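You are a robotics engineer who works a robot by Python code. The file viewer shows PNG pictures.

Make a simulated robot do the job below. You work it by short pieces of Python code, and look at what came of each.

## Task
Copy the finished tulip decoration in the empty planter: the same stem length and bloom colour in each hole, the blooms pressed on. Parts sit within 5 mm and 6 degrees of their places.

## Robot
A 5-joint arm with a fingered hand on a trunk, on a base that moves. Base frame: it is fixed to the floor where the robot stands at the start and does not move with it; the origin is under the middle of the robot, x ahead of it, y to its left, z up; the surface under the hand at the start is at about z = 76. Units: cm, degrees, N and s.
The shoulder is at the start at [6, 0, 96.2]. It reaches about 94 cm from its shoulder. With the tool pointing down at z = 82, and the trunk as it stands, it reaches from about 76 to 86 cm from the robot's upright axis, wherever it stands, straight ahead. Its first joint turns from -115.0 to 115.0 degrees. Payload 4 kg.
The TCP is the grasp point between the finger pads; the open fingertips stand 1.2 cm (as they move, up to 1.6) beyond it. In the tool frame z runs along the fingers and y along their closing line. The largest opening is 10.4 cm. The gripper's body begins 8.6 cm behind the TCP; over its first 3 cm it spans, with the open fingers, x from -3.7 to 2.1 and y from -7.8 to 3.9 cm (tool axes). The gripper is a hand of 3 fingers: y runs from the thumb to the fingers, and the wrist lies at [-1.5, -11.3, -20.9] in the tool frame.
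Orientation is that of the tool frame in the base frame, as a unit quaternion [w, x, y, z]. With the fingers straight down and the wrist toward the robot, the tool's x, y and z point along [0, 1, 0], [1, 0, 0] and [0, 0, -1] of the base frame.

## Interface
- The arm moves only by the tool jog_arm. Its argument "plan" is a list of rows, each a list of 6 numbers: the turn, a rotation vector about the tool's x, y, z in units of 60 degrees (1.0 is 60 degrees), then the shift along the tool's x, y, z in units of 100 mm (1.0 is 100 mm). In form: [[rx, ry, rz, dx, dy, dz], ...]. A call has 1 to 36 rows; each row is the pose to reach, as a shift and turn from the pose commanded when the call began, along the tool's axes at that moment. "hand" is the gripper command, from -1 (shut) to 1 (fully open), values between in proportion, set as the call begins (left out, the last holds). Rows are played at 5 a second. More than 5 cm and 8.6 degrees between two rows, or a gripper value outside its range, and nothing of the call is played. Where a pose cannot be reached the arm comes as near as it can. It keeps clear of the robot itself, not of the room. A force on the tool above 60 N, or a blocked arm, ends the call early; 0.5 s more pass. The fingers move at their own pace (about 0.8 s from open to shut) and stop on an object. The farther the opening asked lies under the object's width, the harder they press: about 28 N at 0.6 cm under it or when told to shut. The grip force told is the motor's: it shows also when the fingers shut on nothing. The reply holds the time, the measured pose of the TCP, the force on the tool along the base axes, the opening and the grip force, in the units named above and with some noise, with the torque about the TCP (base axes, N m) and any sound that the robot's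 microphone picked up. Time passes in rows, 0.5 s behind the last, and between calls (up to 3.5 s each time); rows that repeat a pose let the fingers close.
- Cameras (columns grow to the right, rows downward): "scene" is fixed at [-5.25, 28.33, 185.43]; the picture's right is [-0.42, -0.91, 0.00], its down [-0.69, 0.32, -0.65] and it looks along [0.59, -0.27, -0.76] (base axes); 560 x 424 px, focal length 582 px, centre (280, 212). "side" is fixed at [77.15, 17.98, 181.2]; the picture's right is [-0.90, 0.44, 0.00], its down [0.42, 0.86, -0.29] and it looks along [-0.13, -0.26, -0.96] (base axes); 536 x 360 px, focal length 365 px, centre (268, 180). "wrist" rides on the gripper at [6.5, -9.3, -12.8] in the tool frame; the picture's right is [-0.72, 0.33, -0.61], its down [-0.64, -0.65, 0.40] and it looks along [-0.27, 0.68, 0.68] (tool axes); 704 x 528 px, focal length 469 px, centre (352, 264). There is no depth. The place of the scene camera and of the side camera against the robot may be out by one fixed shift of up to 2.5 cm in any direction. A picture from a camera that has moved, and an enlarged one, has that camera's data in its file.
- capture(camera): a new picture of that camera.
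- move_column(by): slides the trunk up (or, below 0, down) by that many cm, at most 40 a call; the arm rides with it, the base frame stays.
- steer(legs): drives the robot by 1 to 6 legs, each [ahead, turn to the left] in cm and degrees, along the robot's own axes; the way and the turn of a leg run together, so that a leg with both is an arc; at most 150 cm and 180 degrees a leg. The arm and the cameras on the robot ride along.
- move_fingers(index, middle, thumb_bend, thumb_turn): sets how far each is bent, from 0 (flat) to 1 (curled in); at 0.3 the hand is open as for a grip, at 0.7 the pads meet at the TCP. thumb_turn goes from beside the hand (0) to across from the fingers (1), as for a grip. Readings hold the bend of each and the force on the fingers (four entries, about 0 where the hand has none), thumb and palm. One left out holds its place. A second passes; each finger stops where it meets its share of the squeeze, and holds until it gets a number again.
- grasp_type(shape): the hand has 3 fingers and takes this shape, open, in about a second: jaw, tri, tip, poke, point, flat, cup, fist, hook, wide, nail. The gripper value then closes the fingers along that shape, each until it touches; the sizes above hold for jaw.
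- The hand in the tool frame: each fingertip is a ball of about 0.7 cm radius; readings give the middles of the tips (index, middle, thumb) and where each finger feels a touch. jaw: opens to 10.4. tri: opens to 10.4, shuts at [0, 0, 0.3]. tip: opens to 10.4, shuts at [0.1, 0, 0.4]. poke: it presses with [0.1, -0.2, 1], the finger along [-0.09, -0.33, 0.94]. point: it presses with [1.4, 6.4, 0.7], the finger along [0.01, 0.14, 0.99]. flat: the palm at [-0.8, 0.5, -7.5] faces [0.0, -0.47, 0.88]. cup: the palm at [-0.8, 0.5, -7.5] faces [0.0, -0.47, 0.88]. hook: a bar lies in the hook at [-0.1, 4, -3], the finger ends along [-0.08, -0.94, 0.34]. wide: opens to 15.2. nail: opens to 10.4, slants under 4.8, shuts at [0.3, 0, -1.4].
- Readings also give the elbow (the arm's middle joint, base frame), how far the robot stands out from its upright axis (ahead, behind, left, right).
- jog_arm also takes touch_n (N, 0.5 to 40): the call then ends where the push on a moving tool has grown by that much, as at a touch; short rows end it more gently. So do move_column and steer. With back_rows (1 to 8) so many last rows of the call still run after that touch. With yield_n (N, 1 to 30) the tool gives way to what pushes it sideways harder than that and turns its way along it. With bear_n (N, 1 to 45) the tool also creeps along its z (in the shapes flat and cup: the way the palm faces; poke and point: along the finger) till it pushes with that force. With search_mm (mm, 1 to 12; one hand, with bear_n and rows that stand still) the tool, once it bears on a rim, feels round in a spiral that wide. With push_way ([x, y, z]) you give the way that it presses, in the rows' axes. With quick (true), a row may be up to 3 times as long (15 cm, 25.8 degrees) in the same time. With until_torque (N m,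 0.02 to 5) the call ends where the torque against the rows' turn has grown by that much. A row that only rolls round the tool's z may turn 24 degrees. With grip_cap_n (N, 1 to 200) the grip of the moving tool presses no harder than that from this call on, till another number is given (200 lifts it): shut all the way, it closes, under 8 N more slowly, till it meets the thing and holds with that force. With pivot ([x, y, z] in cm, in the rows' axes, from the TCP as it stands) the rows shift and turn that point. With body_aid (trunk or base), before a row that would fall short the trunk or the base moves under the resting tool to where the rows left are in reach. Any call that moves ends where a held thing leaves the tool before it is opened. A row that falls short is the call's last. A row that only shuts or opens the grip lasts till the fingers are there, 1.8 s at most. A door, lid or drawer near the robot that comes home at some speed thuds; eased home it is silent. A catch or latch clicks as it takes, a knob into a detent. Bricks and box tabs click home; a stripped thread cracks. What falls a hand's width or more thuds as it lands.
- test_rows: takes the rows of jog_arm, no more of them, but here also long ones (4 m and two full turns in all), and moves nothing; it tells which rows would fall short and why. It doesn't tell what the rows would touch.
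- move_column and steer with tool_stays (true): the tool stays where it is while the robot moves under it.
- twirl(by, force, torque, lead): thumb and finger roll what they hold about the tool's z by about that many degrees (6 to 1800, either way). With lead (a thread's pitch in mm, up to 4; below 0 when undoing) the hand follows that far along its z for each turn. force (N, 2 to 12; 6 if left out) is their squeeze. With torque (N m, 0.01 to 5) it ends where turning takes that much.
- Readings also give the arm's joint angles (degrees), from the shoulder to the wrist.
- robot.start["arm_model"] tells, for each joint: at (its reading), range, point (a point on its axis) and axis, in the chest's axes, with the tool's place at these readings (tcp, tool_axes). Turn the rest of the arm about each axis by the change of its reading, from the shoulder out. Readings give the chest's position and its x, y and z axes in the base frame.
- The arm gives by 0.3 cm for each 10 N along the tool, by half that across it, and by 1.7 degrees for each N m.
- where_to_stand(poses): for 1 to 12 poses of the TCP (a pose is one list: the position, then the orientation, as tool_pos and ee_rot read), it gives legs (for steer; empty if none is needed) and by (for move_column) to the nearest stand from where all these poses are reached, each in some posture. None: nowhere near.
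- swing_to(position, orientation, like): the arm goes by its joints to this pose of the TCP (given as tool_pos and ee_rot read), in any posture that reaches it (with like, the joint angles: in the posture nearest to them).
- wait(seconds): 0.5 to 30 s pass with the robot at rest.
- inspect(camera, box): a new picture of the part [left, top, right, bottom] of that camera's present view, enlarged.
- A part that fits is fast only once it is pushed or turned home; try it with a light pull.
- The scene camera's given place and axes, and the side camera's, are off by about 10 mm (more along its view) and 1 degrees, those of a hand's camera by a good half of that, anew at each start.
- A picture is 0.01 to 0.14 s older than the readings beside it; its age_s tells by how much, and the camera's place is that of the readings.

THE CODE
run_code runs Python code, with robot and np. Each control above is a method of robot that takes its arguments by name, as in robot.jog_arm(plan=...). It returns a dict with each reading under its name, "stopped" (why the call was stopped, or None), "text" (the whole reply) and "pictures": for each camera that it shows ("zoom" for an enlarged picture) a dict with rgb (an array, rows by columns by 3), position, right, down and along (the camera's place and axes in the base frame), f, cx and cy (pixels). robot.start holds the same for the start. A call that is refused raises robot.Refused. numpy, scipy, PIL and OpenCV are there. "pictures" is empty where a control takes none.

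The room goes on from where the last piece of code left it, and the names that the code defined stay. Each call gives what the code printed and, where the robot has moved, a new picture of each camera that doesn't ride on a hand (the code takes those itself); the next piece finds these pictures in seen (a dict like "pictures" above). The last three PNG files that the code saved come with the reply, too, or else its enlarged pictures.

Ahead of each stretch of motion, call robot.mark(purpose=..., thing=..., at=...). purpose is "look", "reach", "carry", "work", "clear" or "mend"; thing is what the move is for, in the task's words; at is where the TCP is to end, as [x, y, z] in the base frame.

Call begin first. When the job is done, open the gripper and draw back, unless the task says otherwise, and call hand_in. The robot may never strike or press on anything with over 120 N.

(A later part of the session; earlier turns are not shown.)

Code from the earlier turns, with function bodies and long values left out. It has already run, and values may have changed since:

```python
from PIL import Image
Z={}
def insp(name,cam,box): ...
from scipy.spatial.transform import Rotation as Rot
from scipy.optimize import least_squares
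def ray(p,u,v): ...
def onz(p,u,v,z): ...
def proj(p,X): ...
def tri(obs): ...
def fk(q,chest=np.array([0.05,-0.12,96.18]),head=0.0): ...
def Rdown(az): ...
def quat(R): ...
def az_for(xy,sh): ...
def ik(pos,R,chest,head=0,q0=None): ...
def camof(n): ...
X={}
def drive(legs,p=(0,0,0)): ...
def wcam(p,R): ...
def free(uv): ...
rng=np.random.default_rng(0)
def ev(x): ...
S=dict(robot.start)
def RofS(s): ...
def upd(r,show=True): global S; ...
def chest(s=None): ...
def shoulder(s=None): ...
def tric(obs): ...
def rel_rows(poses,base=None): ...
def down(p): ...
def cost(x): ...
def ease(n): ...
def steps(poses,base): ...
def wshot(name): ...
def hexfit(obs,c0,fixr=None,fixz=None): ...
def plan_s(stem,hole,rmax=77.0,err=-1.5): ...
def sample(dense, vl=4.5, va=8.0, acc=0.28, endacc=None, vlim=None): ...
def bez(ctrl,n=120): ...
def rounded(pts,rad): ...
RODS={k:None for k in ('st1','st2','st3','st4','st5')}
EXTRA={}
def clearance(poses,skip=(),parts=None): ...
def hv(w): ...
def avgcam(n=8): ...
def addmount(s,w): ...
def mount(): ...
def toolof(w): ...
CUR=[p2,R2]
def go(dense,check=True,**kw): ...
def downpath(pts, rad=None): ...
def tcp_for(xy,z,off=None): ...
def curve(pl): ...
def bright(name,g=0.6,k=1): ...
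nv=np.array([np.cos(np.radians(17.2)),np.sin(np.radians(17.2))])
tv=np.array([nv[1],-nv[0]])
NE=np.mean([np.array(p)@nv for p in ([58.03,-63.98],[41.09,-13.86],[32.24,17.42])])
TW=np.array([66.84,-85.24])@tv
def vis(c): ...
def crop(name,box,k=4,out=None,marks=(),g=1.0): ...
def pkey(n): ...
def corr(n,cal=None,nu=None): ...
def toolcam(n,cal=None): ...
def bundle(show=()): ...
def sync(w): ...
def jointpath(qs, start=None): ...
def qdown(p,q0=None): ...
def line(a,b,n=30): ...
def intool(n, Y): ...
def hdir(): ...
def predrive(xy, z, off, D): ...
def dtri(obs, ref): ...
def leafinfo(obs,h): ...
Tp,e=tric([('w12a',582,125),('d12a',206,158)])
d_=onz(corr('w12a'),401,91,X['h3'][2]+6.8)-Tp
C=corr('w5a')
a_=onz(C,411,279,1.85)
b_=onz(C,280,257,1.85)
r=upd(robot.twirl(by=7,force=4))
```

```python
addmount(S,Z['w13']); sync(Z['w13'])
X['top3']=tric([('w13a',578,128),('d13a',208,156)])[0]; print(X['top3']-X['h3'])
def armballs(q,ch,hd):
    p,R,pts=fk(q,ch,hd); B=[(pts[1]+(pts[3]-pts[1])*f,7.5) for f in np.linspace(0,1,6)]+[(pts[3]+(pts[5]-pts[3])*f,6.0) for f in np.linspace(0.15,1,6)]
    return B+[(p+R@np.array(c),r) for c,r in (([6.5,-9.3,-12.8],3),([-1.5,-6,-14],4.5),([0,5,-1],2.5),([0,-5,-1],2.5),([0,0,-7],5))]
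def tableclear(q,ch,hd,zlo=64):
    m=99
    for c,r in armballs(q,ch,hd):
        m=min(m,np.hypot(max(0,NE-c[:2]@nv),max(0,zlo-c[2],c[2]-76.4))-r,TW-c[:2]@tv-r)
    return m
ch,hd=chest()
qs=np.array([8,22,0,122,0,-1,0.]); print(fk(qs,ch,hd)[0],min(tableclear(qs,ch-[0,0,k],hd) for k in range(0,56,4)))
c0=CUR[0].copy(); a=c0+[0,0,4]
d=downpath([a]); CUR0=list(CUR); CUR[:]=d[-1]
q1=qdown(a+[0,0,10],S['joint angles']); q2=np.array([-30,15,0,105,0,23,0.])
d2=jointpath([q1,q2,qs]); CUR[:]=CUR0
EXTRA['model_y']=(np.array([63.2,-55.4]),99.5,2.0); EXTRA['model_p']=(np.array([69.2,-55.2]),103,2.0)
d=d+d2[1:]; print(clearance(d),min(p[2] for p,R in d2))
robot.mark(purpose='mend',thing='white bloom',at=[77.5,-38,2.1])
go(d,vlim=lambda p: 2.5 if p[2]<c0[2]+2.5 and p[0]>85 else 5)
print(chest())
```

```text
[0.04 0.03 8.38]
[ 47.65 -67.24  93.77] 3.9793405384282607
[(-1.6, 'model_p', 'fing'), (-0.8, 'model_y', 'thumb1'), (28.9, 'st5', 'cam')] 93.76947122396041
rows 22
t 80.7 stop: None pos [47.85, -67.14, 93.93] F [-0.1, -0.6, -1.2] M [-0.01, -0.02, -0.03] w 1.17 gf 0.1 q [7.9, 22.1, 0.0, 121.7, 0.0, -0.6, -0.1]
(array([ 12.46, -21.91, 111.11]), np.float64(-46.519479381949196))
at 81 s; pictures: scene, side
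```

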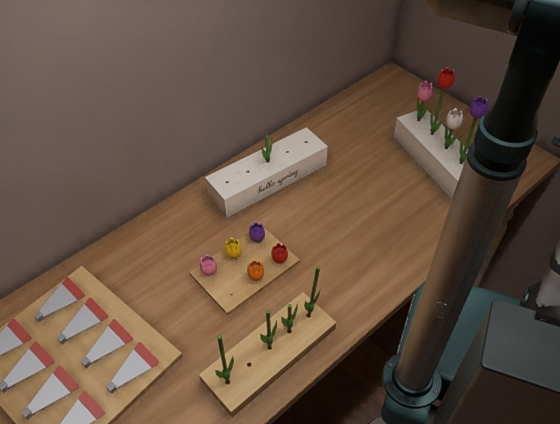

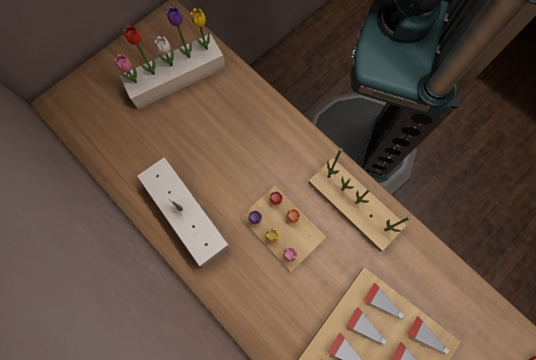

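```python
insp('d_model3','side',[100,0,240,115])
a=Z['d_model']['rgb']; b=Z['d_model3']['rgb']
Image.fromarray(np.hstack([a,b,np.clip(np.abs(a.astype(int)-b)*3,0,255).astype(np.uint8)])).save('cmp.png')
print(S['text'])
print(np.array([p for p,R in d[::10]]))
```

```text
d_model3 (360, 536, 3) {'position': array([ 77.15,  17.98, 181.2 ]), 'right': array([-0.9 ,  0.44,  0.  ]), 'down': array([ 0.42,  0.86, -0.29]), 'along': array([-0.13, -0.26, -0.96]), 'f': 1143.2, 'cx': 574.8, 'cy': 563.5, 'age_s': 0.051}
clock: 80.7
tool_pos: [47.85, -67.14, 93.93]
ee_rot: [-0.001, 0.952, 0.307, -0.001]
ft_force: [-0.1, -0.6, -1.2]
moment: [-0.01, -0.02, -0.03]
grip_width: 1.17
grip_force: 0.1
shape: tip
bend: [0.64, 0.93, 0.65, 1.0]
finger forces: [0.0, 0.0, 0.1, 0.1, 0.0, 0.0]
fingertips: [[0.11, 1.33, 0.37], [-0.79, -0.3, -4.71], [0.04, -1.52, 0.28]]
joint angles: [7.9, 22.1, 0.0, 121.7, 0.0, -0.6, -0.1]
elbow: [25.89, -39.62, 141.25]
joints allow a turn about the tool's z of: [0.0, 0.0]
trunk travel left (down, up): [-62.5, 36.5]
robot x, y, heading: [12.66, -21.88, -46.5]
stands out: [61.4, 28.6, 32.6, 32.6]
chest position: [12.46, -21.91, 111.11]
chest axes: [[0.6881, -0.7256, 0.0], [0.7256, 0.6881, -0.0001], [0.0001, 0.0, 1.0]]
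[[ 90.04 -12.16  90.41]
 [ 90.04 -12.16  91.43]
 [ 90.04 -12.16  92.46]
 [ 90.04 -12.16  93.48]
 [ 90.06 -12.16  94.66]
 [ 90.05 -13.03  97.09]
 [ 89.65 -15.33  99.34]
 [ 88.82 -18.9  101.24]
 [ 87.41 -23.56 102.68]
 [ 85.28 -29.08 103.56]
 [ 82.3  -35.16 103.81]
 [ 78.38 -41.52 103.4 ]
 [ 73.5  -47.84 102.35]
 [ 67.71 -53.85 100.73]
 [ 61.12 -59.3   98.61]
 [ 53.85 -64.03  96.07]]
at 81 s; pictures: d_model3.png, cmp.png
```

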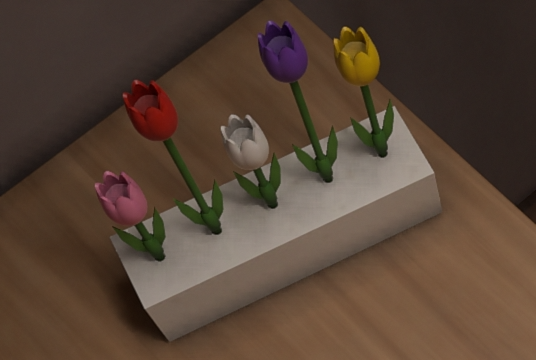

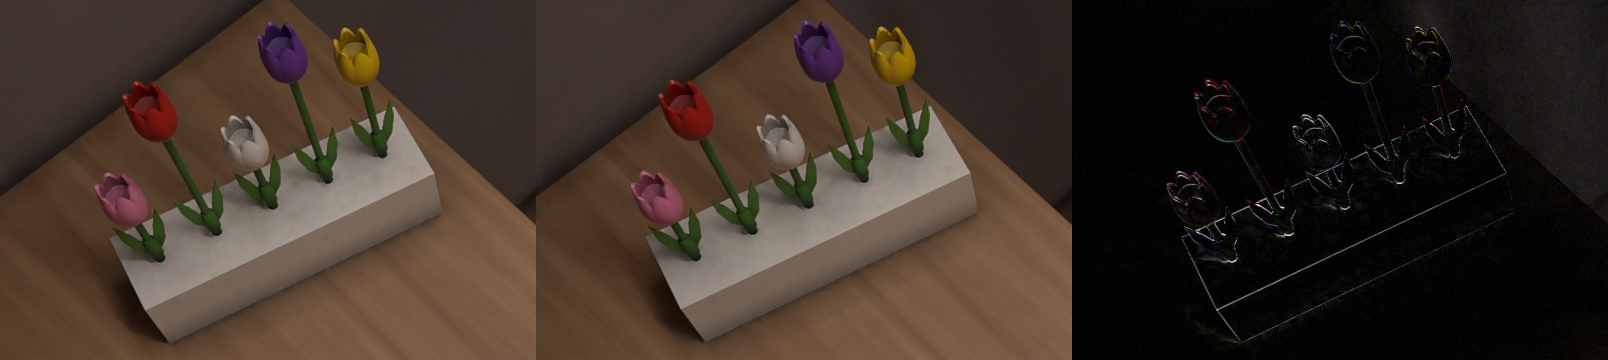

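```python
for nm,i,zt in (('model_pk',0,94.7),('model_r',1,102.8),('model_w',2,94.7),('model_p',3,102.8),('model_y',4,98.8)):
    EXTRA[nm]=((X['m_h1']+(X['m_h5']-X['m_h1'])*i/4)[:2],zt,2.1)
del RODS['st2']; EXTRA['top3']=(X['top3'][:2],91.5,0.45)
ch,hd=chest(); q0=np.array(S['joint angles'])
FB=np.array([77.12,-39.98,0])+2.15*np.array([np.cos(np.radians(78.7)),np.sin(np.radians(78.7)),0]); print(FB)
for low in (48,53,58):
    c2=ch-[0,0,low]; qh=ik(*down(FB+[0,0,8]),c2,hd,[-35,90,0,40,0,10,0])[0]; qg,e,ea=ik(*down(FB+[0,0,2]),c2,hd,qh)
    qv=np.array([0,75,0,90,0,-22,0.]); qq=bez([q0,qv,qh])
    print(low,qh,qg,round(e,2),min(tableclear(q,c2,hd) for q in qq),min(fk(q,c2,hd)[0][2] for q in qq),min(np.linalg.norm((fk(q,c2,hd)[0]-c2)[:2]) for q in qq),az_for(FB,shoulder()))
m=min(tableclear(q0,ch-[0,0,k],hd) for k in range(0,56,2)); print(m)
if m>3:
    upd(robot.move_column(by=-28))
    if S['stopped'] is None: upd(robot.move_column(by=-25))
    print(chest())
```

```text
[ 77.54 -37.87   0.  ]
48 [-34.35  88.2    0.    69.98   0.   -15.18  -0.01] [-34.35  99.57   0.    56.41   0.   -12.98  -0.01] 0.0 -6.120403034774843 7.999999994955068 57.45280194114109 -12.1677337215523
53 [-34.35  79.78   0.    78.44   0.   -15.22  -0.01] [-34.35  89.97   0.    68.03   0.   -15.    -0.01] 0.0 -4.997901333449172 7.999999994663064 57.45280194114109 -12.1677337215523
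58 [-34.35  71.89   0.    85.16   0.   -14.04  -0.01] [-34.35  81.41   0.    76.91   0.   -15.32  -0.01] 0.0 -3.617144417530511 7.5799025069975485 57.45280194114109 -12.1677337215523
3.9022373571014235
t 84.5 stop: None pos [47.97, -67.35, 65.91] F [0.6, -0.2, -0.3] M [0.0, -0.02, 0.01] w 1.17 gf 0.0 q [7.9, 22.2, 0.0, 121.7, 0.0, -0.8, -0.2]
t 88.1 stop: None pos [47.79, -67.42, 41.05] F [-0.5, -0.5, 0.0] M [0.02, 0.01, 0.01] w 1.17 gf 0.0 q [8.0, 22.2, 0.0, 121.7, 0.0, -0.8, -0.2]
(array([ 12.47, -21.89,  58.39]), np.float64(-46.519479381949196))
at 88 s; pictures: scene, side
```

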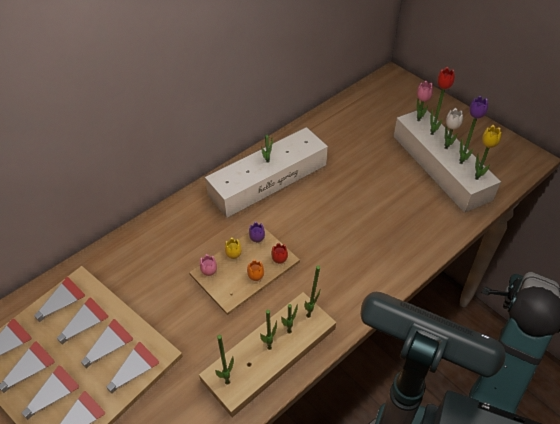

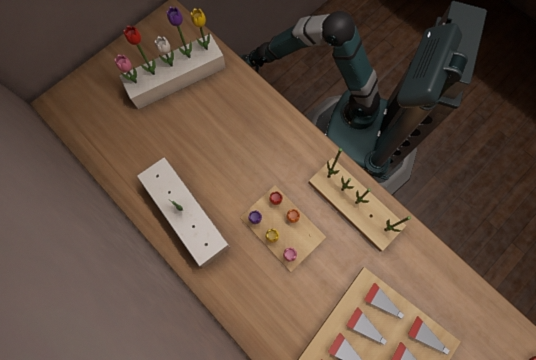

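```python
def armballs(q,ch,hd):
    p,R,pts=fk(q,ch,hd); B=[(pts[1]+(pts[3]-pts[1])*f,6.2) for f in np.linspace(0,1,6)]+[(pts[3]+(pts[5]-pts[3])*f,5.5) for f in np.linspace(0.15,1,6)]
    return B+[(p+R@np.array(c),r) for c,r in (([6.5,-9.3,-12.8],3),([-1.5,-6,-14],4.5),([0,5,-1],2.5),([0,-5,-1],2.5),([0,0,-7],5))]
def tableclear(q,ch,hd):
    m=99
    for c,r in armballs(q,ch,hd):
        n_=c[:2]@nv; t_=c[:2]@tv
        m=min(m,np.hypot(max(0,NE-n_),max(0,72-c[2],c[2]-76.4))-r,np.hypot(max(0,40-n_),max(0,62-c[2],c[2]-76.4))-r,TW-t_-r,(np.hypot(n_-42.4,t_-95.4)-3.5-r if c[2]<76 else 99))
    return m
ch,hd=chest(); q0=np.array(S['joint angles']); print(S['trunk travel left (down, up)'])
for low in (0,9):
    c2=ch-[0,0,low]; qh=ik(*down(FB+[0,0,6.5]),c2,hd,[-35,90,0,40,0,10,0])[0]
    for qv in ([6,75,0,90,0,-30,0.],[5,85,0,75,0,-35,0.],[0,88,0,70,0,-45,0.]):
        qq=bez([q0,qv,qh]); ps=np.array([fk(q,c2,hd)[0] for q in qq])
        print(low,qh,qv,round(min(tableclear(q,c2,hd) for q in qq),1),round(tableclear(qh,c2,hd),1),ps[:,2].min().round(1),ps[[60,90,105,115]].round(0).tolist())
insp('s7a','scene',[430,170,560,320]); bright('s7a',0.5)
```

```text
[-9.5, 89.5]
0 [-34.33  82.7    0.    75.67   0.   -15.37  -0.01] [6, 75, 0, 90, 0, -30, 0.0] -2.5 -2.5 6.5 [[63.0, -67.0, 18.0], [71.0, -55.0, 10.0], [75.0, -47.0, 8.0], [77.0, -41.0, 7.0]]
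0 [-34.33  82.7    0.    75.67   0.   -15.37  -0.01] [5, 85, 0, 75, 0, -35, 0.0] -2.5 -2.5 6.5 [[66.0, -69.0, 17.0], [74.0, -56.0, 10.0], [76.0, -47.0, 7.0], [77.0, -41.0, 7.0]]
0 [-34.33  82.7    0.    75.67   0.   -15.37  -0.01] [0, 88, 0, 70, 0, -45, 0.0] -3.6 -2.5 6.5 [[70.0, -69.0, 19.0], [76.0, -55.0, 10.0], [78.0, -47.0, 8.0], [78.0, -40.0, 7.0]]
9 [-34.33  68.51   0.    87.68   0.   -13.19  -0.01] [6, 75, 0, 90, 0, -30, 0.0] -1.3 -1.3 5.9 [[62.0, -67.0, 11.0], [71.0, -55.0, 7.0], [75.0, -47.0, 6.0], [77.0, -41.0, 6.0]]
9 [-34.33  68.51   0.    87.68   0.   -13.19  -0.01] [5, 85, 0, 75, 0, -35, 0.0] -1.7 -1.3 5.4 [[66.0, -69.0, 11.0], [74.0, -56.0, 6.0], [76.0, -48.0, 5.0], [77.0, -41.0, 6.0]]
9 [-34.33  68.51   0.    87.68   0.   -13.19  -0.01] [0, 88, 0, 70, 0, -45, 0.0] -3.3 -1.3 5.8 [[70.0, -69.0, 12.0], [76.0, -55.0, 7.0], [78.0, -47.0, 6.0], [78.0, -40.0, 6.0]]
s7a (424, 560, 3) {'position': array([ -5.25,  28.33, 185.43]), 'right': array([-0.42, -0.91,  0.  ]), 'down': array([-0.69,  0.32, -0.65]), 'along': array([ 0.59, -0.27, -0.76]), 'f': 1646.4, 'cx': -231.5, 'cy': 118.7, 'age_s': 0.031}
at 88 s; pictures: s7a.png
```

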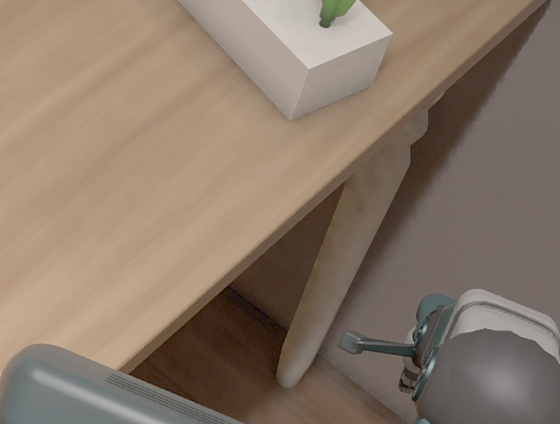

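```python
def tilted(p,t):
    p,R=down(p); return p,R@Rot.from_euler('x',t,degrees=True).as_matrix()
for t in (-20,-12,12,20):
    qh=ik(*tilted(FB+[0,0,6.5],t),ch,hd,[-35,90,0,40,0,10,0])[0]
    for qv in ([8,88,0,80,0,-35,0.],[8,100,0,66,0,-35,0.],[8,95,0,75,0,-55,0.]):
        qq=bez([q0,qv,qh]); ps=np.array([fk(q,ch,hd)[0] for q in qq])
        print(t,qh,qv,round(min(tableclear(q,ch,hd) for q in qq),1),round(tableclear(qh,ch,hd),1),ps[:,2].min().round(1),ps[[60,90,105,115]].round(0).tolist())
C=corr('s7a')
for z in (55,60,65,70): print(z,proj(C,[68.68,-78.66,z]))
```

```text
-20 [-34.33  86.97   0.    82.56   0.   -46.52  -0.01] [8, 88, 0, 80, 0, -35, 0.0] -0.2 -0.2 6.2 [[63.0, -68.0, 14.0], [71.0, -56.0, 7.0], [75.0, -48.0, 6.0], [77.0, -41.0, 6.0]]
-20 [-34.33  86.97   0.    82.56   0.   -46.52  -0.01] [8, 100, 0, 66, 0, -35, 0.0] -1.0 -0.2 4.9 [[64.0, -69.0, 11.0], [71.0, -56.0, 5.0], [75.0, -48.0, 5.0], [77.0, -41.0, 6.0]]
-20 [-34.33  86.97   0.    82.56   0.   -46.52  -0.01] [8, 95, 0, 75, 0, -55, 0.0] -1.7 -0.2 6.4 [[65.0, -70.0, 15.0], [72.0, -57.0, 8.0], [75.0, -48.0, 7.0], [77.0, -41.0, 6.0]]
-12 [-34.33  84.36   0.    81.25   0.   -34.6   -0.01] [8, 88, 0, 80, 0, -35, 0.0] -1.7 -1.7 6.3 [[63.0, -68.0, 14.0], [71.0, -56.0, 8.0], [75.0, -48.0, 6.0], [77.0, -41.0, 6.0]]
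-12 [-34.33  84.36   0.    81.25   0.   -34.6   -0.01] [8, 100, 0, 66, 0, -35, 0.0] -1.7 -1.7 5.0 [[64.0, -69.0, 11.0], [71.0, -56.0, 5.0], [75.0, -48.0, 5.0], [77.0, -41.0, 6.0]]
-12 [-34.33  84.36   0.    81.25   0.   -34.6   -0.01] [8, 95, 0, 75, 0, -55, 0.0] -1.7 -1.7 6.3 [[65.0, -70.0, 15.0], [72.0, -57.0, 8.0], [75.0, -48.0, 6.0], [77.0, -41.0, 6.0]]
12 [-34.33  84.32   0.    65.33   0.     5.35  -0.01] [8, 88, 0, 80, 0, -35, 0.0] -1.7 -1.7 5.9 [[63.0, -68.0, 14.0], [71.0, -56.0, 7.0], [75.0, -48.0, 6.0], [77.0, -41.0, 6.0]]
12 [-34.33  84.32   0.    65.33   0.     5.35  -0.01] [8, 100, 0, 66, 0, -35, 0.0] -1.7 -1.7 4.4 [[64.0, -69.0, 11.0], [72.0, -57.0, 5.0], [75.0, -48.0, 5.0], [77.0, -41.0, 6.0]]
12 [-34.33  84.32   0.    65.33   0.     5.35  -0.01] [8, 95, 0, 75, 0, -55, 0.0] -2.1 -1.7 5.5 [[65.0, -70.0, 14.0], [73.0, -57.0, 7.0], [76.0, -48.0, 5.0], [77.0, -41.0, 6.0]]
20 [-34.33  87.78   0.    54.91   0.    20.32  -0.01] [8, 88, 0, 80, 0, -35, 0.0] 0.2 0.2 5.4 [[63.0, -69.0, 14.0], [71.0, -56.0, 6.0], [75.0, -48.0, 5.0], [77.0, -41.0, 6.0]]
20 [-34.33  87.78   0.    54.91   0.    20.32  -0.01] [8, 100, 0, 66, 0, -35, 0.0] -1.4 0.2 3.8 [[64.0, -70.0, 11.0], [72.0, -57.0, 4.0], [75.0, -48.0, 4.0], [77.0, -41.0, 6.0]]
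20 [-34.33  87.78   0.    54.91   0.    20.32  -0.01] [8, 95, 0, 75, 0, -55, 0.0] -2.5 0.2 4.8 [[65.0, -71.0, 13.0], [73.0, -58.0, 6.0], [76.0, -48.0, 5.0], [77.0, -41.0, 6.0]]
55 [406.17 104.26]
60 [420.23  72.34]
65 [434.93  38.94]
70 [450.34   3.95]
at 88 s; pictures: none, as the robot has not moved
```

```python
upd(robot.grasp_type(shape='jaw'))
wshot('w14'); addmount(S,Z['w14']); sync(Z['w14'])
qh=ik(*tilted(FB+[0,0,7.3],25),ch,hd,[-35,90,0,40,0,10,0])[0]; qv=np.array([8,88,0,76,0,-33,0.])
qq=bez([q0,qv,qh]); m=min(tableclear(q,ch,hd) for q in qq); print(qh,m)
d=jointpath([qv,qh]); lowest=[min((p+R@np.array(c))[2] for c in ([0,4,0.4],[0,-4,0.4]))-0.7 for p,R in d]; print(np.round(lowest[60::6],1))
if m>0 and min(lowest)>3.9:
    go(d,hand=hv(6.0),endacc=0.18); wshot('w15'); addmount(S,Z['w15']); bright('w15',0.6); print(toolof(Z['w15'])[0])
```

```text
t 89.0 stop: None pos [47.67, -67.4, 40.83] F [-0.1, 0.4, 0.1] M [-0.02, 0.0, -0.02] w 9.38 gf 0.1 q [8.0, 22.3, 0.0, 121.7, 0.0, -0.8, -0.2]
[-34.33  89.84   0.    47.83   0.    30.33  -0.01] -1.3344315386246652
[13.3 11.2  9.3  7.7  6.3  5.2  4.4  3.9  3.8  4. ]
at 89 s; pictures: scene, side, w14.png
```

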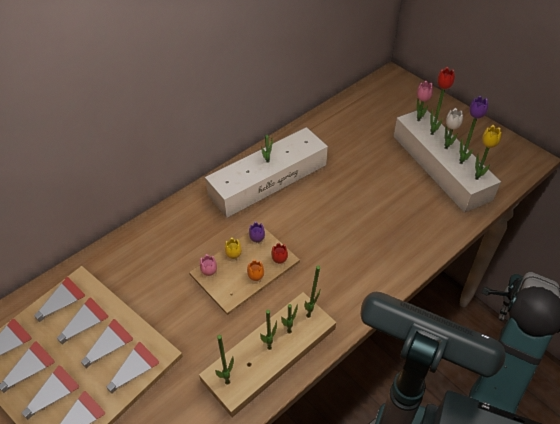

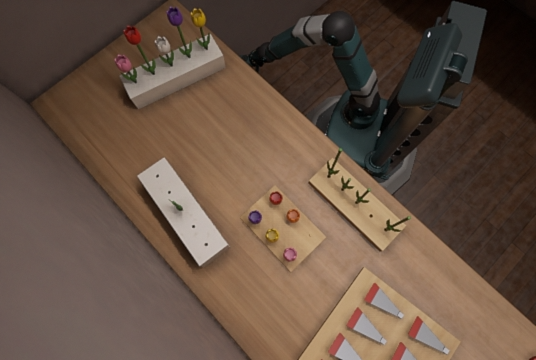

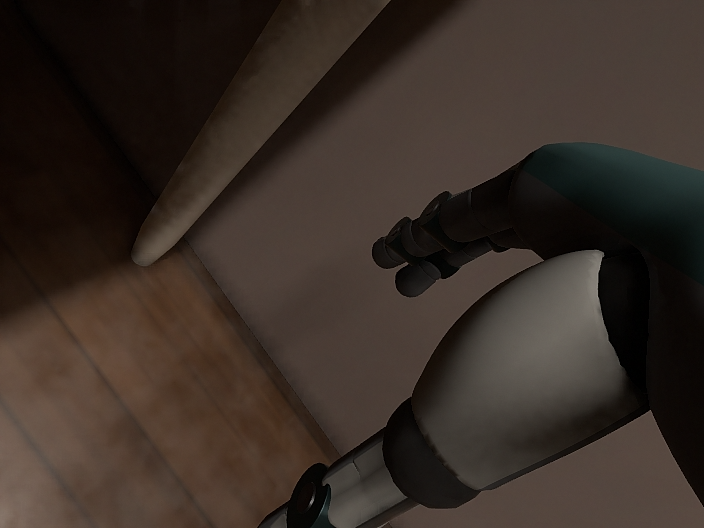

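```python
print(onz(corr('w14'),143,254,0))
def legclear(q): return min(np.hypot(c[:2]@nv-42.4,c[:2]@tv-95.4)-3.5-r for c,r in armballs(q,ch,hd))
qh=ik(*tilted(FB+[0,0,8.0],28),ch,hd,[-35,90,0,40,0,10,0])[0]; print(qh,tableclear(qh,ch,hd))
best=[]
for i in range(250):
    qv=np.array([rng.uniform(0,16),rng.uniform(65,95),0,rng.uniform(80,125),0,rng.uniform(-50,0),0]); qv2=np.array([rng.uniform(-20,0),rng.uniform(82,98),0,rng.uniform(45,85),0,rng.uniform(-40,25),0])
    qq=bez([q0,qv,qv2,qh],30); ps=[fk(q,ch,hd)[:2] for q in qq]
    low=min(min((p+R@np.array(c))[2] for c in ([0,4,0.4],[0,-4,0.4]))-0.7 for p,R in ps)
    if low<4.3: continue
    best.append((round(min(min(tableclear(q,ch,hd) for q in qq),min(legclear(q) for q in qq)-2.5),2),low,qv,qv2))
best.sort(key=lambda b:-b[0]); print(*best[:4],sep='\n')
```

```text
[ 69.09 -79.07   0.  ]
[-34.33  91.31   0.    42.99   0.    36.71  -0.01] 2.262311660279452
(np.float64(2.26), np.float64(5.068913209617835), array([ 10.96,  73.29,   0.  , 108.45,   0.  ,  -9.36,   0.  ]), array([-13.06,  88.17,   0.  ,  48.21,   0.  ,  12.53,   0.  ]))
(np.float64(2.26), np.float64(5.068913209617835), array([  2.4 ,  69.81,   0.  , 117.88,   0.  ,  -3.91,   0.  ]), array([-14.75,  90.41,   0.  ,  52.72,   0.  , -32.9 ,   0.  ]))
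(np.float64(2.21), np.float64(5.068913209617835), array([  1.83,  66.62,   0.  , 103.15,   0.  ,  -9.04,   0.  ]), array([-16.24,  89.7 ,   0.  ,  49.58,   0.  ,   5.6 ,   0.  ]))
(np.float64(2.15), np.float64(5.068913209617835), array([  2.55,  89.28,   0.  , 102.04,   0.  ,  -9.55,   0.  ]), array([-16.95,  86.72,   0.  ,  46.82,   0.  , -33.83,   0.  ]))
at 89 s; pictures: none, as the robot has not moved
```

```python
VIA=[best[0][2],best[0][3]]; QS=q0.copy()
d=jointpath(VIA+[qh])
go(d,hand=hv(6.0),endacc=0.18); wshot('w15'); addmount(S,Z['w15']); bright('w15',0.55); print(toolof(Z['w15'])[0],CUR[0])
```

```text
rows 20
t 93.6 stop: None pos [77.67, -37.81, 8.2] F [0.4, 0.2, -0.1] M [0.05, -0.02, 0.02] w 6.05 gf 0.0 q [-34.5, 91.0, 0.0, 43.4, 0.0, 36.4, 0.3]
[ 77.55 -37.8    8.1 ] [ 77.54 -37.87   8.  ]
at 94 s; pictures: scene, side, w15.png
```

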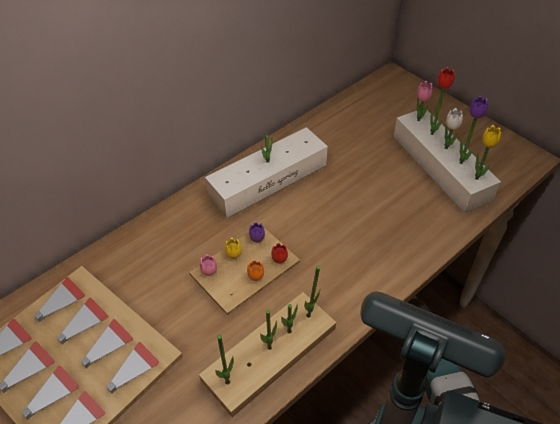

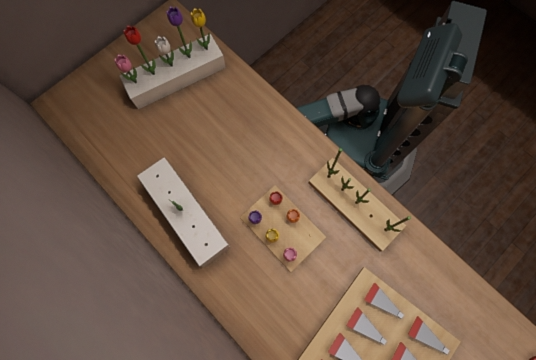

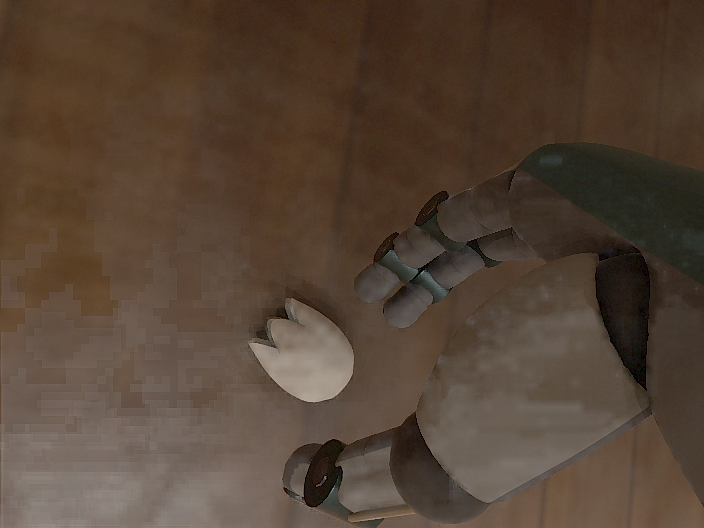

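```python
insp('w15a','wrist',[215,280,395,415]); bright('w15a',0.5)
crop('w5a',[250,180,450,350],4,'w5c',g=0.6)
```

```text
w15a (528, 704, 3) {'position': array([ 76.72, -31.03,  23.79]), 'right': array([ 0.41, -0.83,  0.39]), 'down': array([-0.89, -0.46, -0.06]), 'along': array([ 0.23, -0.32, -0.92]), 'f': 1835.9, 'cx': 535.8, 'cy': -62.6, 'age_s': 0.053}
at 94 s; pictures: w15a.png, w5c.png
```

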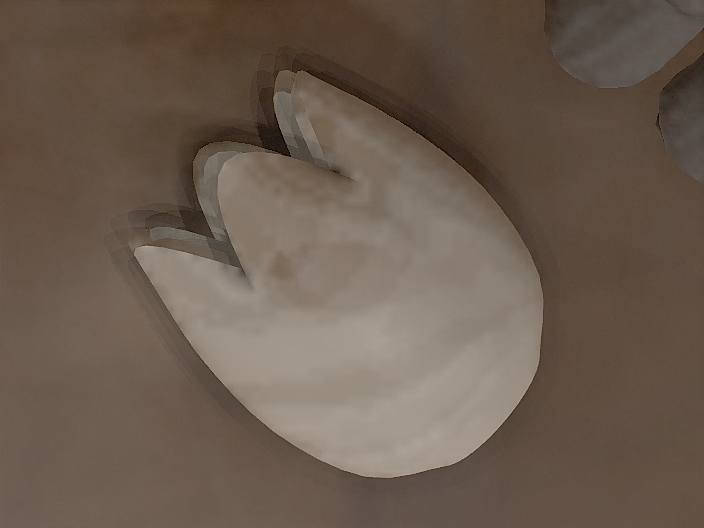

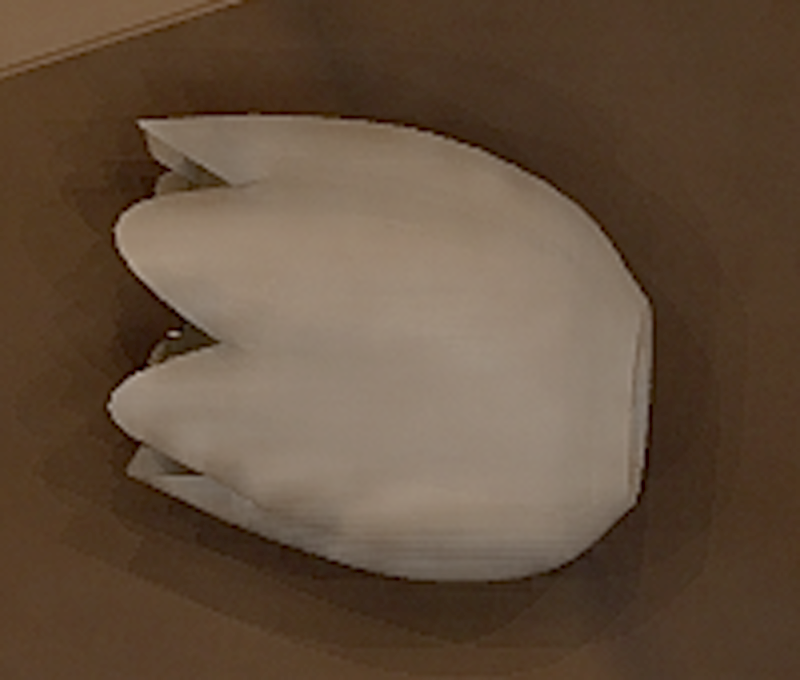

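```python
from scipy.interpolate import PchipInterpolator
from scipy.spatial import ConvexHull
HK=np.array([0,0.4,1.0,1.8,2.7,3.6,4.6]); RK=np.array([0.85,1.3,1.7,1.88,1.85,1.7,1.5])
def frame(ax):
    ax=ax/np.linalg.norm(ax); a=np.cross(ax,[0,1,0.] if abs(ax[1])<0.7 else [0,0,1.]); a/=np.linalg.norm(a); return a,np.cross(ax,a),ax
def projN(C,Y):
    d=Y-C['position']; zz=d@C['along']; return np.c_[C['cx']+C['f']*(d@C['right'])/zz,C['cy']+C['f']*(d@C['down'])/zz]
def surf(b,ax,rk=None,H=4.6):
    rk=RK if rk is None else rk; a,c,ax=frame(np.array(ax,float)); h=np.linspace(0,4.6,36); r=PchipInterpolator(HK,rk)(h); t=np.linspace(0,2*np.pi,72,endpoint=False)
    return (np.array(b)+(h*H/4.6)[:,None,None]*ax+r[:,None,None]*(np.cos(t)[None,:,None]*a+np.sin(t)[None,:,None]*c)).reshape(-1,3)
def silres(C,Y,pts):
    eq=ConvexHull(projN(C,Y)).equations; return (np.array(pts,float)@eq[:,:2].T+eq[:,2]).max(1)
def tipres(C,b,ax,ph,pts,H=4.6,rt=1.47):
    a,c,ax=frame(np.array(ax,float)); t=np.radians(ph+60*np.arange(6)); pp=projN(C,np.array(b)+H*ax+rt*(np.cos(t)[:,None]*a+np.sin(t)[:,None]*c))
    return np.concatenate([(pp-uv)[np.argmin(((pp-uv)**2).sum(1))] for uv in pts])
s5=[(200,116),(300,115),(400,126),(480,150),(560,192),(610,245),(650,303),(652,380),(638,497),(600,540),(560,566),(490,581),(400,576),(320,555),(230,520)]; t5=[(140,121),(114,232),(108,408),(128,474)]
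s15=[(380,108),(450,158),(505,215),(535,272),(543,310),(540,360),(520,400),(490,437),(455,463),(385,478),(345,470),(290,444),(240,402),(195,350),(160,297)]; t15=[(300,73),(135,249),(222,165)]
s2=[(281,205),(287,160),(305,125),(340,95),(400,62),(290,255),(320,293),(365,315),(415,321),(460,310),(520,268)]; t2=[(487,48),(562,92),(579,190),(512,253),(433,215),(415,90)]
def axof(az,el): az,el=np.radians([az,el]); return np.array([np.cos(az)*np.cos(el),np.sin(az)*np.cos(el),np.sin(el)])
C5,C15,C2=corr('w5c'),corr('w15a'),corr('w2b')
def f(x):
    rk=x[:7];H=x[7];b=x[8:11];ax=axof(*x[11:13]);o=x[14:16];b2=np.r_[x[16:18],X['t_fl'][2]]
    Y=surf(b,ax,rk,H)
    return np.r_[silres(C5,Y,np.array(s5)+o)/5,tipres(C5,b,ax,x[13],np.array(t5)+o,H,rk[-1])/10,silres(C15,Y,s15)/2,tipres(C15,b,ax,x[13],t15,H,rk[-1])/6,silres(C2,surf(b2,[0,0,1],rk,H),s2)/2,tipres(C2,b2,[0,0,1],x[18],t2,H,rk[-1]-0.05)/5,o/30,Y[:,2].min()/0.3]
bs=min((least_squares(f,np.r_[RK,4.6,77.1,-40,1.85,78.7,0,ph,0,0,61.4,9.6,ph2],diff_step=None,x_scale='jac') for ph in (5,35) for ph2 in (15,45)),key=lambda s:s.cost)
x=bs.x; print(np.sqrt(np.mean(bs.fun**2)),x[:7],x[7],x[8:11],x[11:14],x[14:16],x[16:19],surf(x[8:11],axof(*x[11:13]),x[:7],x[7])[:,2].min())
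```

```text
0.777216717917318 [0.95 1.39 1.73 1.89 1.91 0.37 1.53] 4.553157883062807 [ 76.6  -40.11   1.9 ] [72.3  -5.79 22.29] [30.04 40.61] [61.36  9.57 47.04] -0.2613975940557003
at 94 s; pictures: none, as the robot has not moved
```

```python
def f2(x): return np.r_[f(x),np.diff(np.diff(x[2:7])/np.diff(HK[2:]))*3,(x[5]-1.77)*20,f(x)[-1]*3]
x0=x.copy(); x0[5]=1.77; bs=least_squares(f2,x0,x_scale='jac'); x=bs.x; RK=x[:7].copy(); BH=x[7]; print(RK,BH,x[8:14])
cen=x[8:11]+2.25*axof(*x[11:13]); print(cen)
sync(Z['w15']); g=np.r_[cen[:2],2.1]
c0=CUR[0].copy(); us=np.linspace(0,1,50)
d=[tilted(c0+(g-c0)*np.array([min(1,1.6*u),min(1,1.6*u),u]),28*max(0,1-1.35*u)) for u in us]
e=Rot.from_matrix(d[0][1].T@CUR[1]).as_rotvec(); print(np.degrees(e)); d=[(p,R@Rot.from_rotvec(e*(1-u)).as_matrix()) for (p,R),u in zip(d,us)]
m=min(tableclear(ik(p,R,ch,hd,S['joint angles'])[0],ch,hd) for p,R in d[::5]); print(m)
tipc=min(np.hypot(*(lambda v:(v@[0.95,-0.3,0],v[2]))(p+R@np.array(c)-cen))-2.6 for p,R in d for c in ([0,3.68,0.4],[0,-3.77,0.3])); print(tipc)
if m>-0.8 and tipc>0.4:
    go(d,vl=1.5,va=5,endacc=0.2)
    wshot('w16'); insp('w16a','wrist',[240,280,460,445]); bright('w16a',0.5)
```

```text
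[0.92 1.38 1.72 1.88 1.89 1.71 1.51] 4.544731258401402 [ 76.6  -40.06   2.02  72.3   -5.55  22.16]
[ 77.28 -37.93   1.8 ]
[-0.23  0.19  0.22]
-0.9476620476195432
1.0510601657711636
at 94 s; pictures: none, as the robot has not moved
```

```python
g=np.r_[cen[:2],2.05]+np.array([0.03,0,0])
d=[tilted(c0+(g-c0)*np.array([min(1,1.6*u),min(1,1.6*u),u]),28-20*u**1.5) for u in us]
d=[(p,R@Rot.from_rotvec(e*(1-u)).as_matrix()) for (p,R),u in zip(d,us)]
m=min(tableclear(ik(p,R,ch,hd,S['joint angles'])[0],ch,hd) for p,R in d[::5]); print(m)
tipc=min(np.hypot(*(lambda v:(v@[0.95,-0.3,0],v[2]))(p+R@np.array(c)-cen))-2.6 for p,R in d for c in ([0,3.68,0.4],[0,-3.77,0.3])); print(tipc)
if m>0 and tipc>0.4:
    DFLOOR=d; go(d,vl=1.5,va=5,endacc=0.2)
    wshot('w16'); insp('w16a','wrist',[240,280,460,445]); bright('w16a',0.5); print(toolof(Z['w16'])[0])
```

```text
1.6560255523323058
0.880681108222142
rows 9
t 95.6 stop: None pos [77.36, -37.86, 2.0] F [-0.1, 1.1, -0.3] M [-0.02, -0.01, 0.0] w 6.05 gf 0.0 q [-34.3, 91.1, 0.0, 61.1, 0.0, -1.1, -0.1]
w16a (528, 704, 3) {'position': array([ 71.55, -30.1 ,  16.05]), 'right': array([ 0.25, -0.79,  0.56]), 'down': array([-0.82, -0.48, -0.31]), 'along': array([ 0.51, -0.39, -0.77]), 'f': 1502.1, 'cx': 358.4, 'cy': -51.2, 'age_s': 0.026}
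[ 77.42 -37.97   2.04]
at 96 s; pictures: scene, side, w16.png, w16a.png
```

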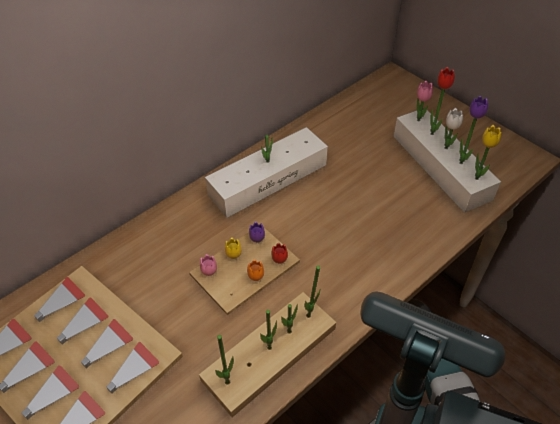

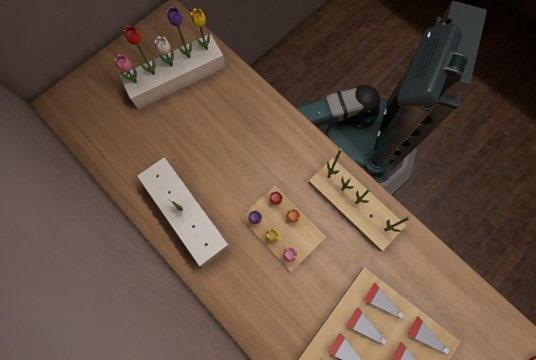

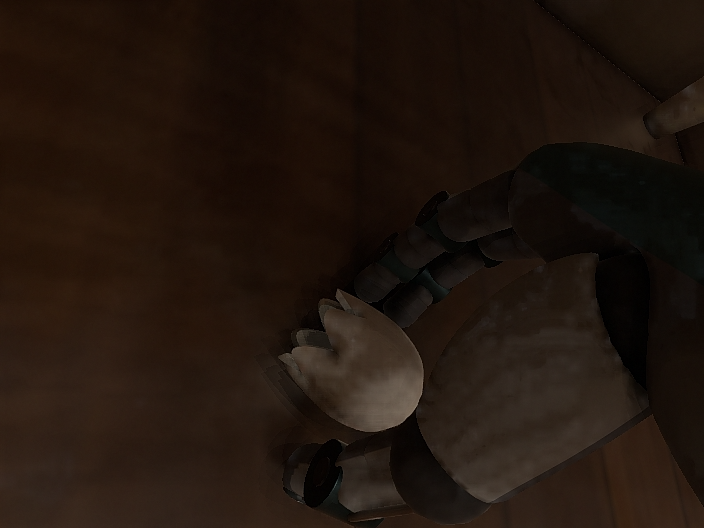

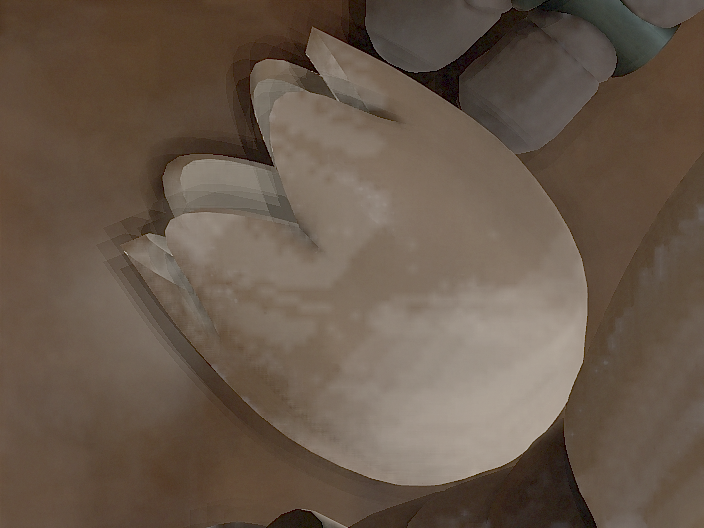

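```python
def fitbloom(C,sil,tips,b0,ax0,rt=None,extra=None,prior=None):
    a0,c0_,ax0=frame(np.array(ax0,float)); rt=rt or RK[-1]
    def ax(x): v=ax0+x[3]*a0+x[4]*c0_; return v/np.linalg.norm(v)
    def f(x):
        r=list(silres(C,surf(x[:3],ax(x),H=BH),sil)/2)
        if tips: r+=list(tipres(C,x[:3],ax(x),x[5],tips,BH,rt)/6)
        else: r.append(x[5]*1e-3)
        if extra: r+=list(extra(x[:3],ax(x),x[5]))
        return np.array(r)
    s=min((least_squares(f,np.r_[b0,0,0,ph],x_scale=[.1,.1,.1,.02,.02,2]) for ph in (0,20,40)),key=lambda s:s.cost)
    sd=np.sqrt(np.diag(np.linalg.pinv(s.jac.T@s.jac)))
    print('bottom',s.x[:3],'axis',ax(s.x).round(3),'centre',s.x[:3]+2.1*ax(s.x),'rms',round(np.sqrt(np.mean(s.fun**2)),2),'sd',sd[:3],np.degrees(sd[3:5]))
    return s.x[:3],ax(s.x)
s16=[(380,60),(440,95),(500,143),(545,198),(575,250),(587,300),(584,355),(566,405),(520,457),(470,478),(420,486),(370,478),(310,451),(250,407),(200,355),(160,303)]; t16=[(314,29),(126,248),(275,103),(168,225)]
fitbloom(toolcam('w16a'),s16,t16,[-2.2,0,0.2],[1,0,0])
print(intool('w16',x[8:11]),intool('w16',cen))
```

```text
bottom [-2.11 -0.22 -0.19] axis [1.   0.06 0.04] centre [-0.01 -0.1  -0.12] rms 0.75 sd [0.03 0.03 0.04] [0.98 0.76]
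[-2.22 -0.35  0.07] [ 0.01 -0.1   0.26]
at 96 s; pictures: none, as the robot has not moved
```

```python
def fing(r=None):
    r=r or S; print('   forces',r['finger forces'],'tips',r['fingertips'],'touch',r.get('touch'),'bend',r['bend'],r.get('heard',''))
addmount(S,Z['w16'])
upd(robot.jog_arm(plan=[[0]*6],hand=-1,grip_cap_n=7)); fing()
if S.get('touch') and S['grip_width']>2.5:
    sync(Z['w16']); c0=CUR[0].copy(); g=c0+[0,0,5.9]
    d=[tilted(c0+(g-c0)*u,8+20*u**0.7) for u in us]
    e=Rot.from_matrix(d[0][1].T@CUR[1]).as_rotvec(); d=[(p,R@Rot.from_rotvec(e*(1-u)).as_matrix()) for (p,R),u in zip(d,us)]
    m=min(tableclear(ik(p,R,ch,hd,S['joint angles'])[0],ch,hd) for p,R in d[::5]); print(m,min((p+R@[0,2.3,0.4])[2] for p,R in d))
    if m>0:
        go(d,vl=1.5,va=5); fing()
wshot('w17'); insp('w17a','wrist',[240,280,460,445]); bright('w17a',0.5)
```

```text
t 97.3 stop: None pos [77.36, -37.87, 1.99] F [0.2, 0.4, 0.4] M [0.01, -0.04, 0.03] w 3.21 gf 7.0 q [-34.3, 91.2, 0.0, 61.1, 0.0, -1.0, 0.0]
   forces [3.3, 1.4, 0.0, 0.0, 5.0, 0.0] tips [[0.62, 2.13, 0.33], [-1.04, 2.1, 0.37], [-0.02, -2.57, 0.3]] touch [[0.54, 1.56, 0.41], [-0.9, 1.48, 0.35], [-0.05, -1.98, 0.31]] bend [0.59, 0.6, 0.56, 1.0] 
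1.8725442572154831 1.2998006346902287
rows 8
t 99.4 stop: None pos [77.49, -37.97, 7.91] F [-0.4, -0.6, -0.2] M [0.01, 0.0, -0.01] w 3.07 gf 6.9 q [-34.3, 91.1, 0.0, 43.6, 0.0, 36.0, -0.1]
   forces [4.8, 1.7, 0.0, 0.0, 6.6, 0.0] tips [[0.62, 2.13, 0.33], [-1.04, 2.1, 0.37], [-0.02, -2.57, 0.3]] touch [[0.58, 1.58, 0.37], [-0.92, 1.64, 0.38], [0.02, -1.96, 0.28]] bend [0.59, 0.6, 0.56, 1.0] 
w17a (528, 704, 3) {'position': array([ 76.68, -31.14,  23.6 ]), 'right': array([ 0.41, -0.82,  0.39]), 'down': array([-0.88, -0.47, -0.05]), 'along': array([ 0.23, -0.32, -0.92]), 'f': 1502.1, 'cx': 358.4, 'cy': -51.2, 'age_s': 0.025}
at 99 s; pictures: scene, side, w17.png, w17a.png
```

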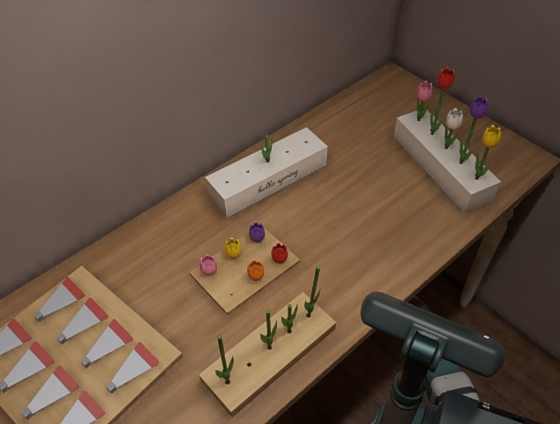

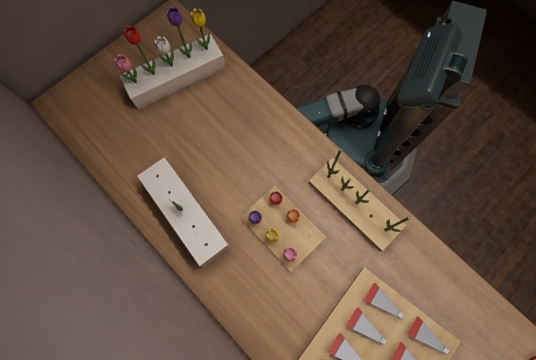

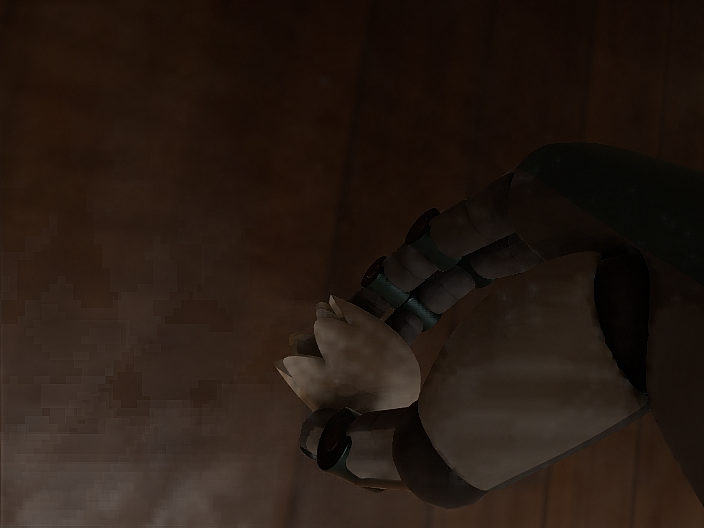

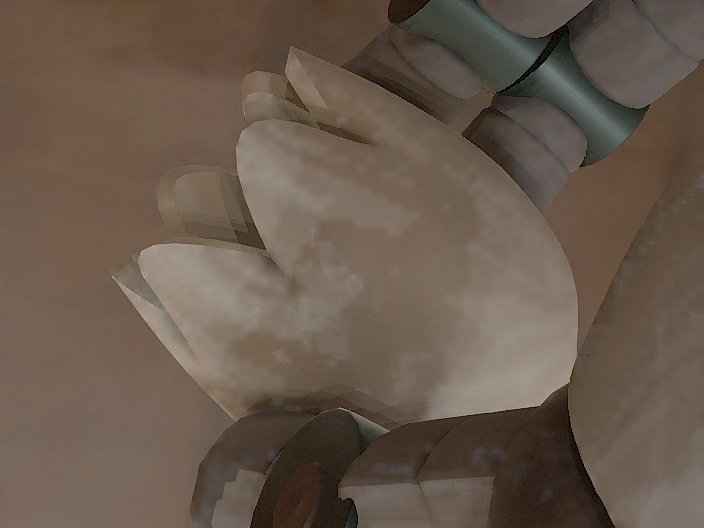

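```python
s17=[(370,81),(440,120),(500,168),(545,215),(570,265),(578,320),(575,355),(145,318),(190,370),(225,405)]; t17=[(293,47),(113,272),(243,140),(141,258)]
fitbloom(toolcam('w17a'),s17,t17,[-2.2,0,0.2],[1,0,0])
sync(Z['w17']); ch,hd=chest()
QS2=np.array([6,15,0,128,0,0,0.]); print(fk(QS2,ch,hd)[0],min(tableclear(QS2,ch+[0,0,k],hd) for k in range(0,56,2)))
qq=bez([np.array(S['joint angles']),VIA[1],VIA[0],QS2],60); m=min(tableclear(q,ch,hd) for q in qq); m2=min(tableclear(QS2,ch+[0,0,k],hd) for k in range(0,56,2))
d=jointpath([VIA[1],VIA[0],QS2]); print(m,min(p[2] for p,R in d))
robot.mark(purpose='carry',thing='white bloom',at=[90.2,-12.1,92.0])
if m>1 and m2>3:
    go(d,vl=4.0); fing()
    if S['stopped'] is None:
        upd(robot.move_column(by=28)); fing()
    if S['stopped'] is None:
        upd(robot.move_column(by=25)); fing()
    wshot('w18'); addmount(S,Z['w18']); insp('w18a','wrist',[240,280,460,445]); bright('w18a',0.6); print(chest())
```

```text
bottom [-2.18 -0.14 -0.06] axis [1.   0.01 0.09] centre [-0.09 -0.11  0.12] rms 0.6 sd [0.03 0.06 0.05] [1.08 0.93]
[ 47.05 -63.47  43.22] 3.8257796070274708
2.14096341032485 7.791335294684456
rows 21
t 104.0 stop: None pos [46.95, -63.69, 43.22] F [0.2, 0.3, -1.7] M [-0.02, -0.01, -0.02] w 3.06 gf 6.9 q [6.3, 15.1, 0.0, 128.0, 0.0, 0.0, -0.1]
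   forces [5.1, 1.8, 0.0, 0.0, 6.8, 0.1] tips [[0.62, 2.13, 0.33], [-1.04, 2.1, 0.37], [-0.04, -2.46, 0.37]] touch [[0.57, 1.73, 0.38], [-0.96, 1.68, 0.39], [-0.04, -1.97, 0.28]] bend [0.59, 0.6, 0.57, 1.0] 
t 107.9 stop: None pos [46.91, -63.72, 71.1] F [-0.1, 1.2, -0.4] M [-0.01, 0.0, 0.0] w 3.14 gf 6.6 q [6.3, 14.7, 0.0, 127.9, 0.0, 0.5, -0.1]
   forces [4.5, 1.8, 0.0, 0.0, 6.4, 0.0] tips [[0.62, 2.13, 0.33], [-1.04, 2.1, 0.37], [-0.11, -2.66, 0.34]] touch [[0.63, 1.65, 0.34], [-0.92, 1.55, 0.45], [-0.12, -2.01, 0.39]] bend [0.59, 0.6, 0.57, 1.0] 
t 111.5 stop: None pos [46.86, -63.68, 96.06] F [-1.3, -0.1, 0.0] M [0.02, 0.0, 0.03] w 3.13 gf 6.9 q [6.3, 14.5, 0.0, 127.8, 0.0, 0.8, -0.1]
   forces [4.4, 1.9, 0.0, 0.0, 6.5, 0.0] tips [[0.62, 2.13, 0.33], [-1.1, 1.95, 0.37], [-0.11, -2.66, 0.34]] touch [[0.56, 1.64, 0.39], [-0.87, 1.66, 0.4], [0.01, -1.98, 0.34]] bend [0.6, 0.6, 0.57, 1.0] 
w18a (528, 704, 3) {'position': array([ 46.41, -52.42, 108.96]), 'right': array([-0.37, -0.69,  0.61]), 'down': array([-0.91,  0.13, -0.4 ]), 'along': array([ 0.2 , -0.71, -0.68]), 'f': 1502.1, 'cx': 358.4, 'cy': -51.2, 'age_s': 0.043}
(array([ 12.5 , -21.83, 110.83]), np.float64(-46.519479381949196))
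at 111 s; pictures: scene, side, w18.png, w18a.png
```

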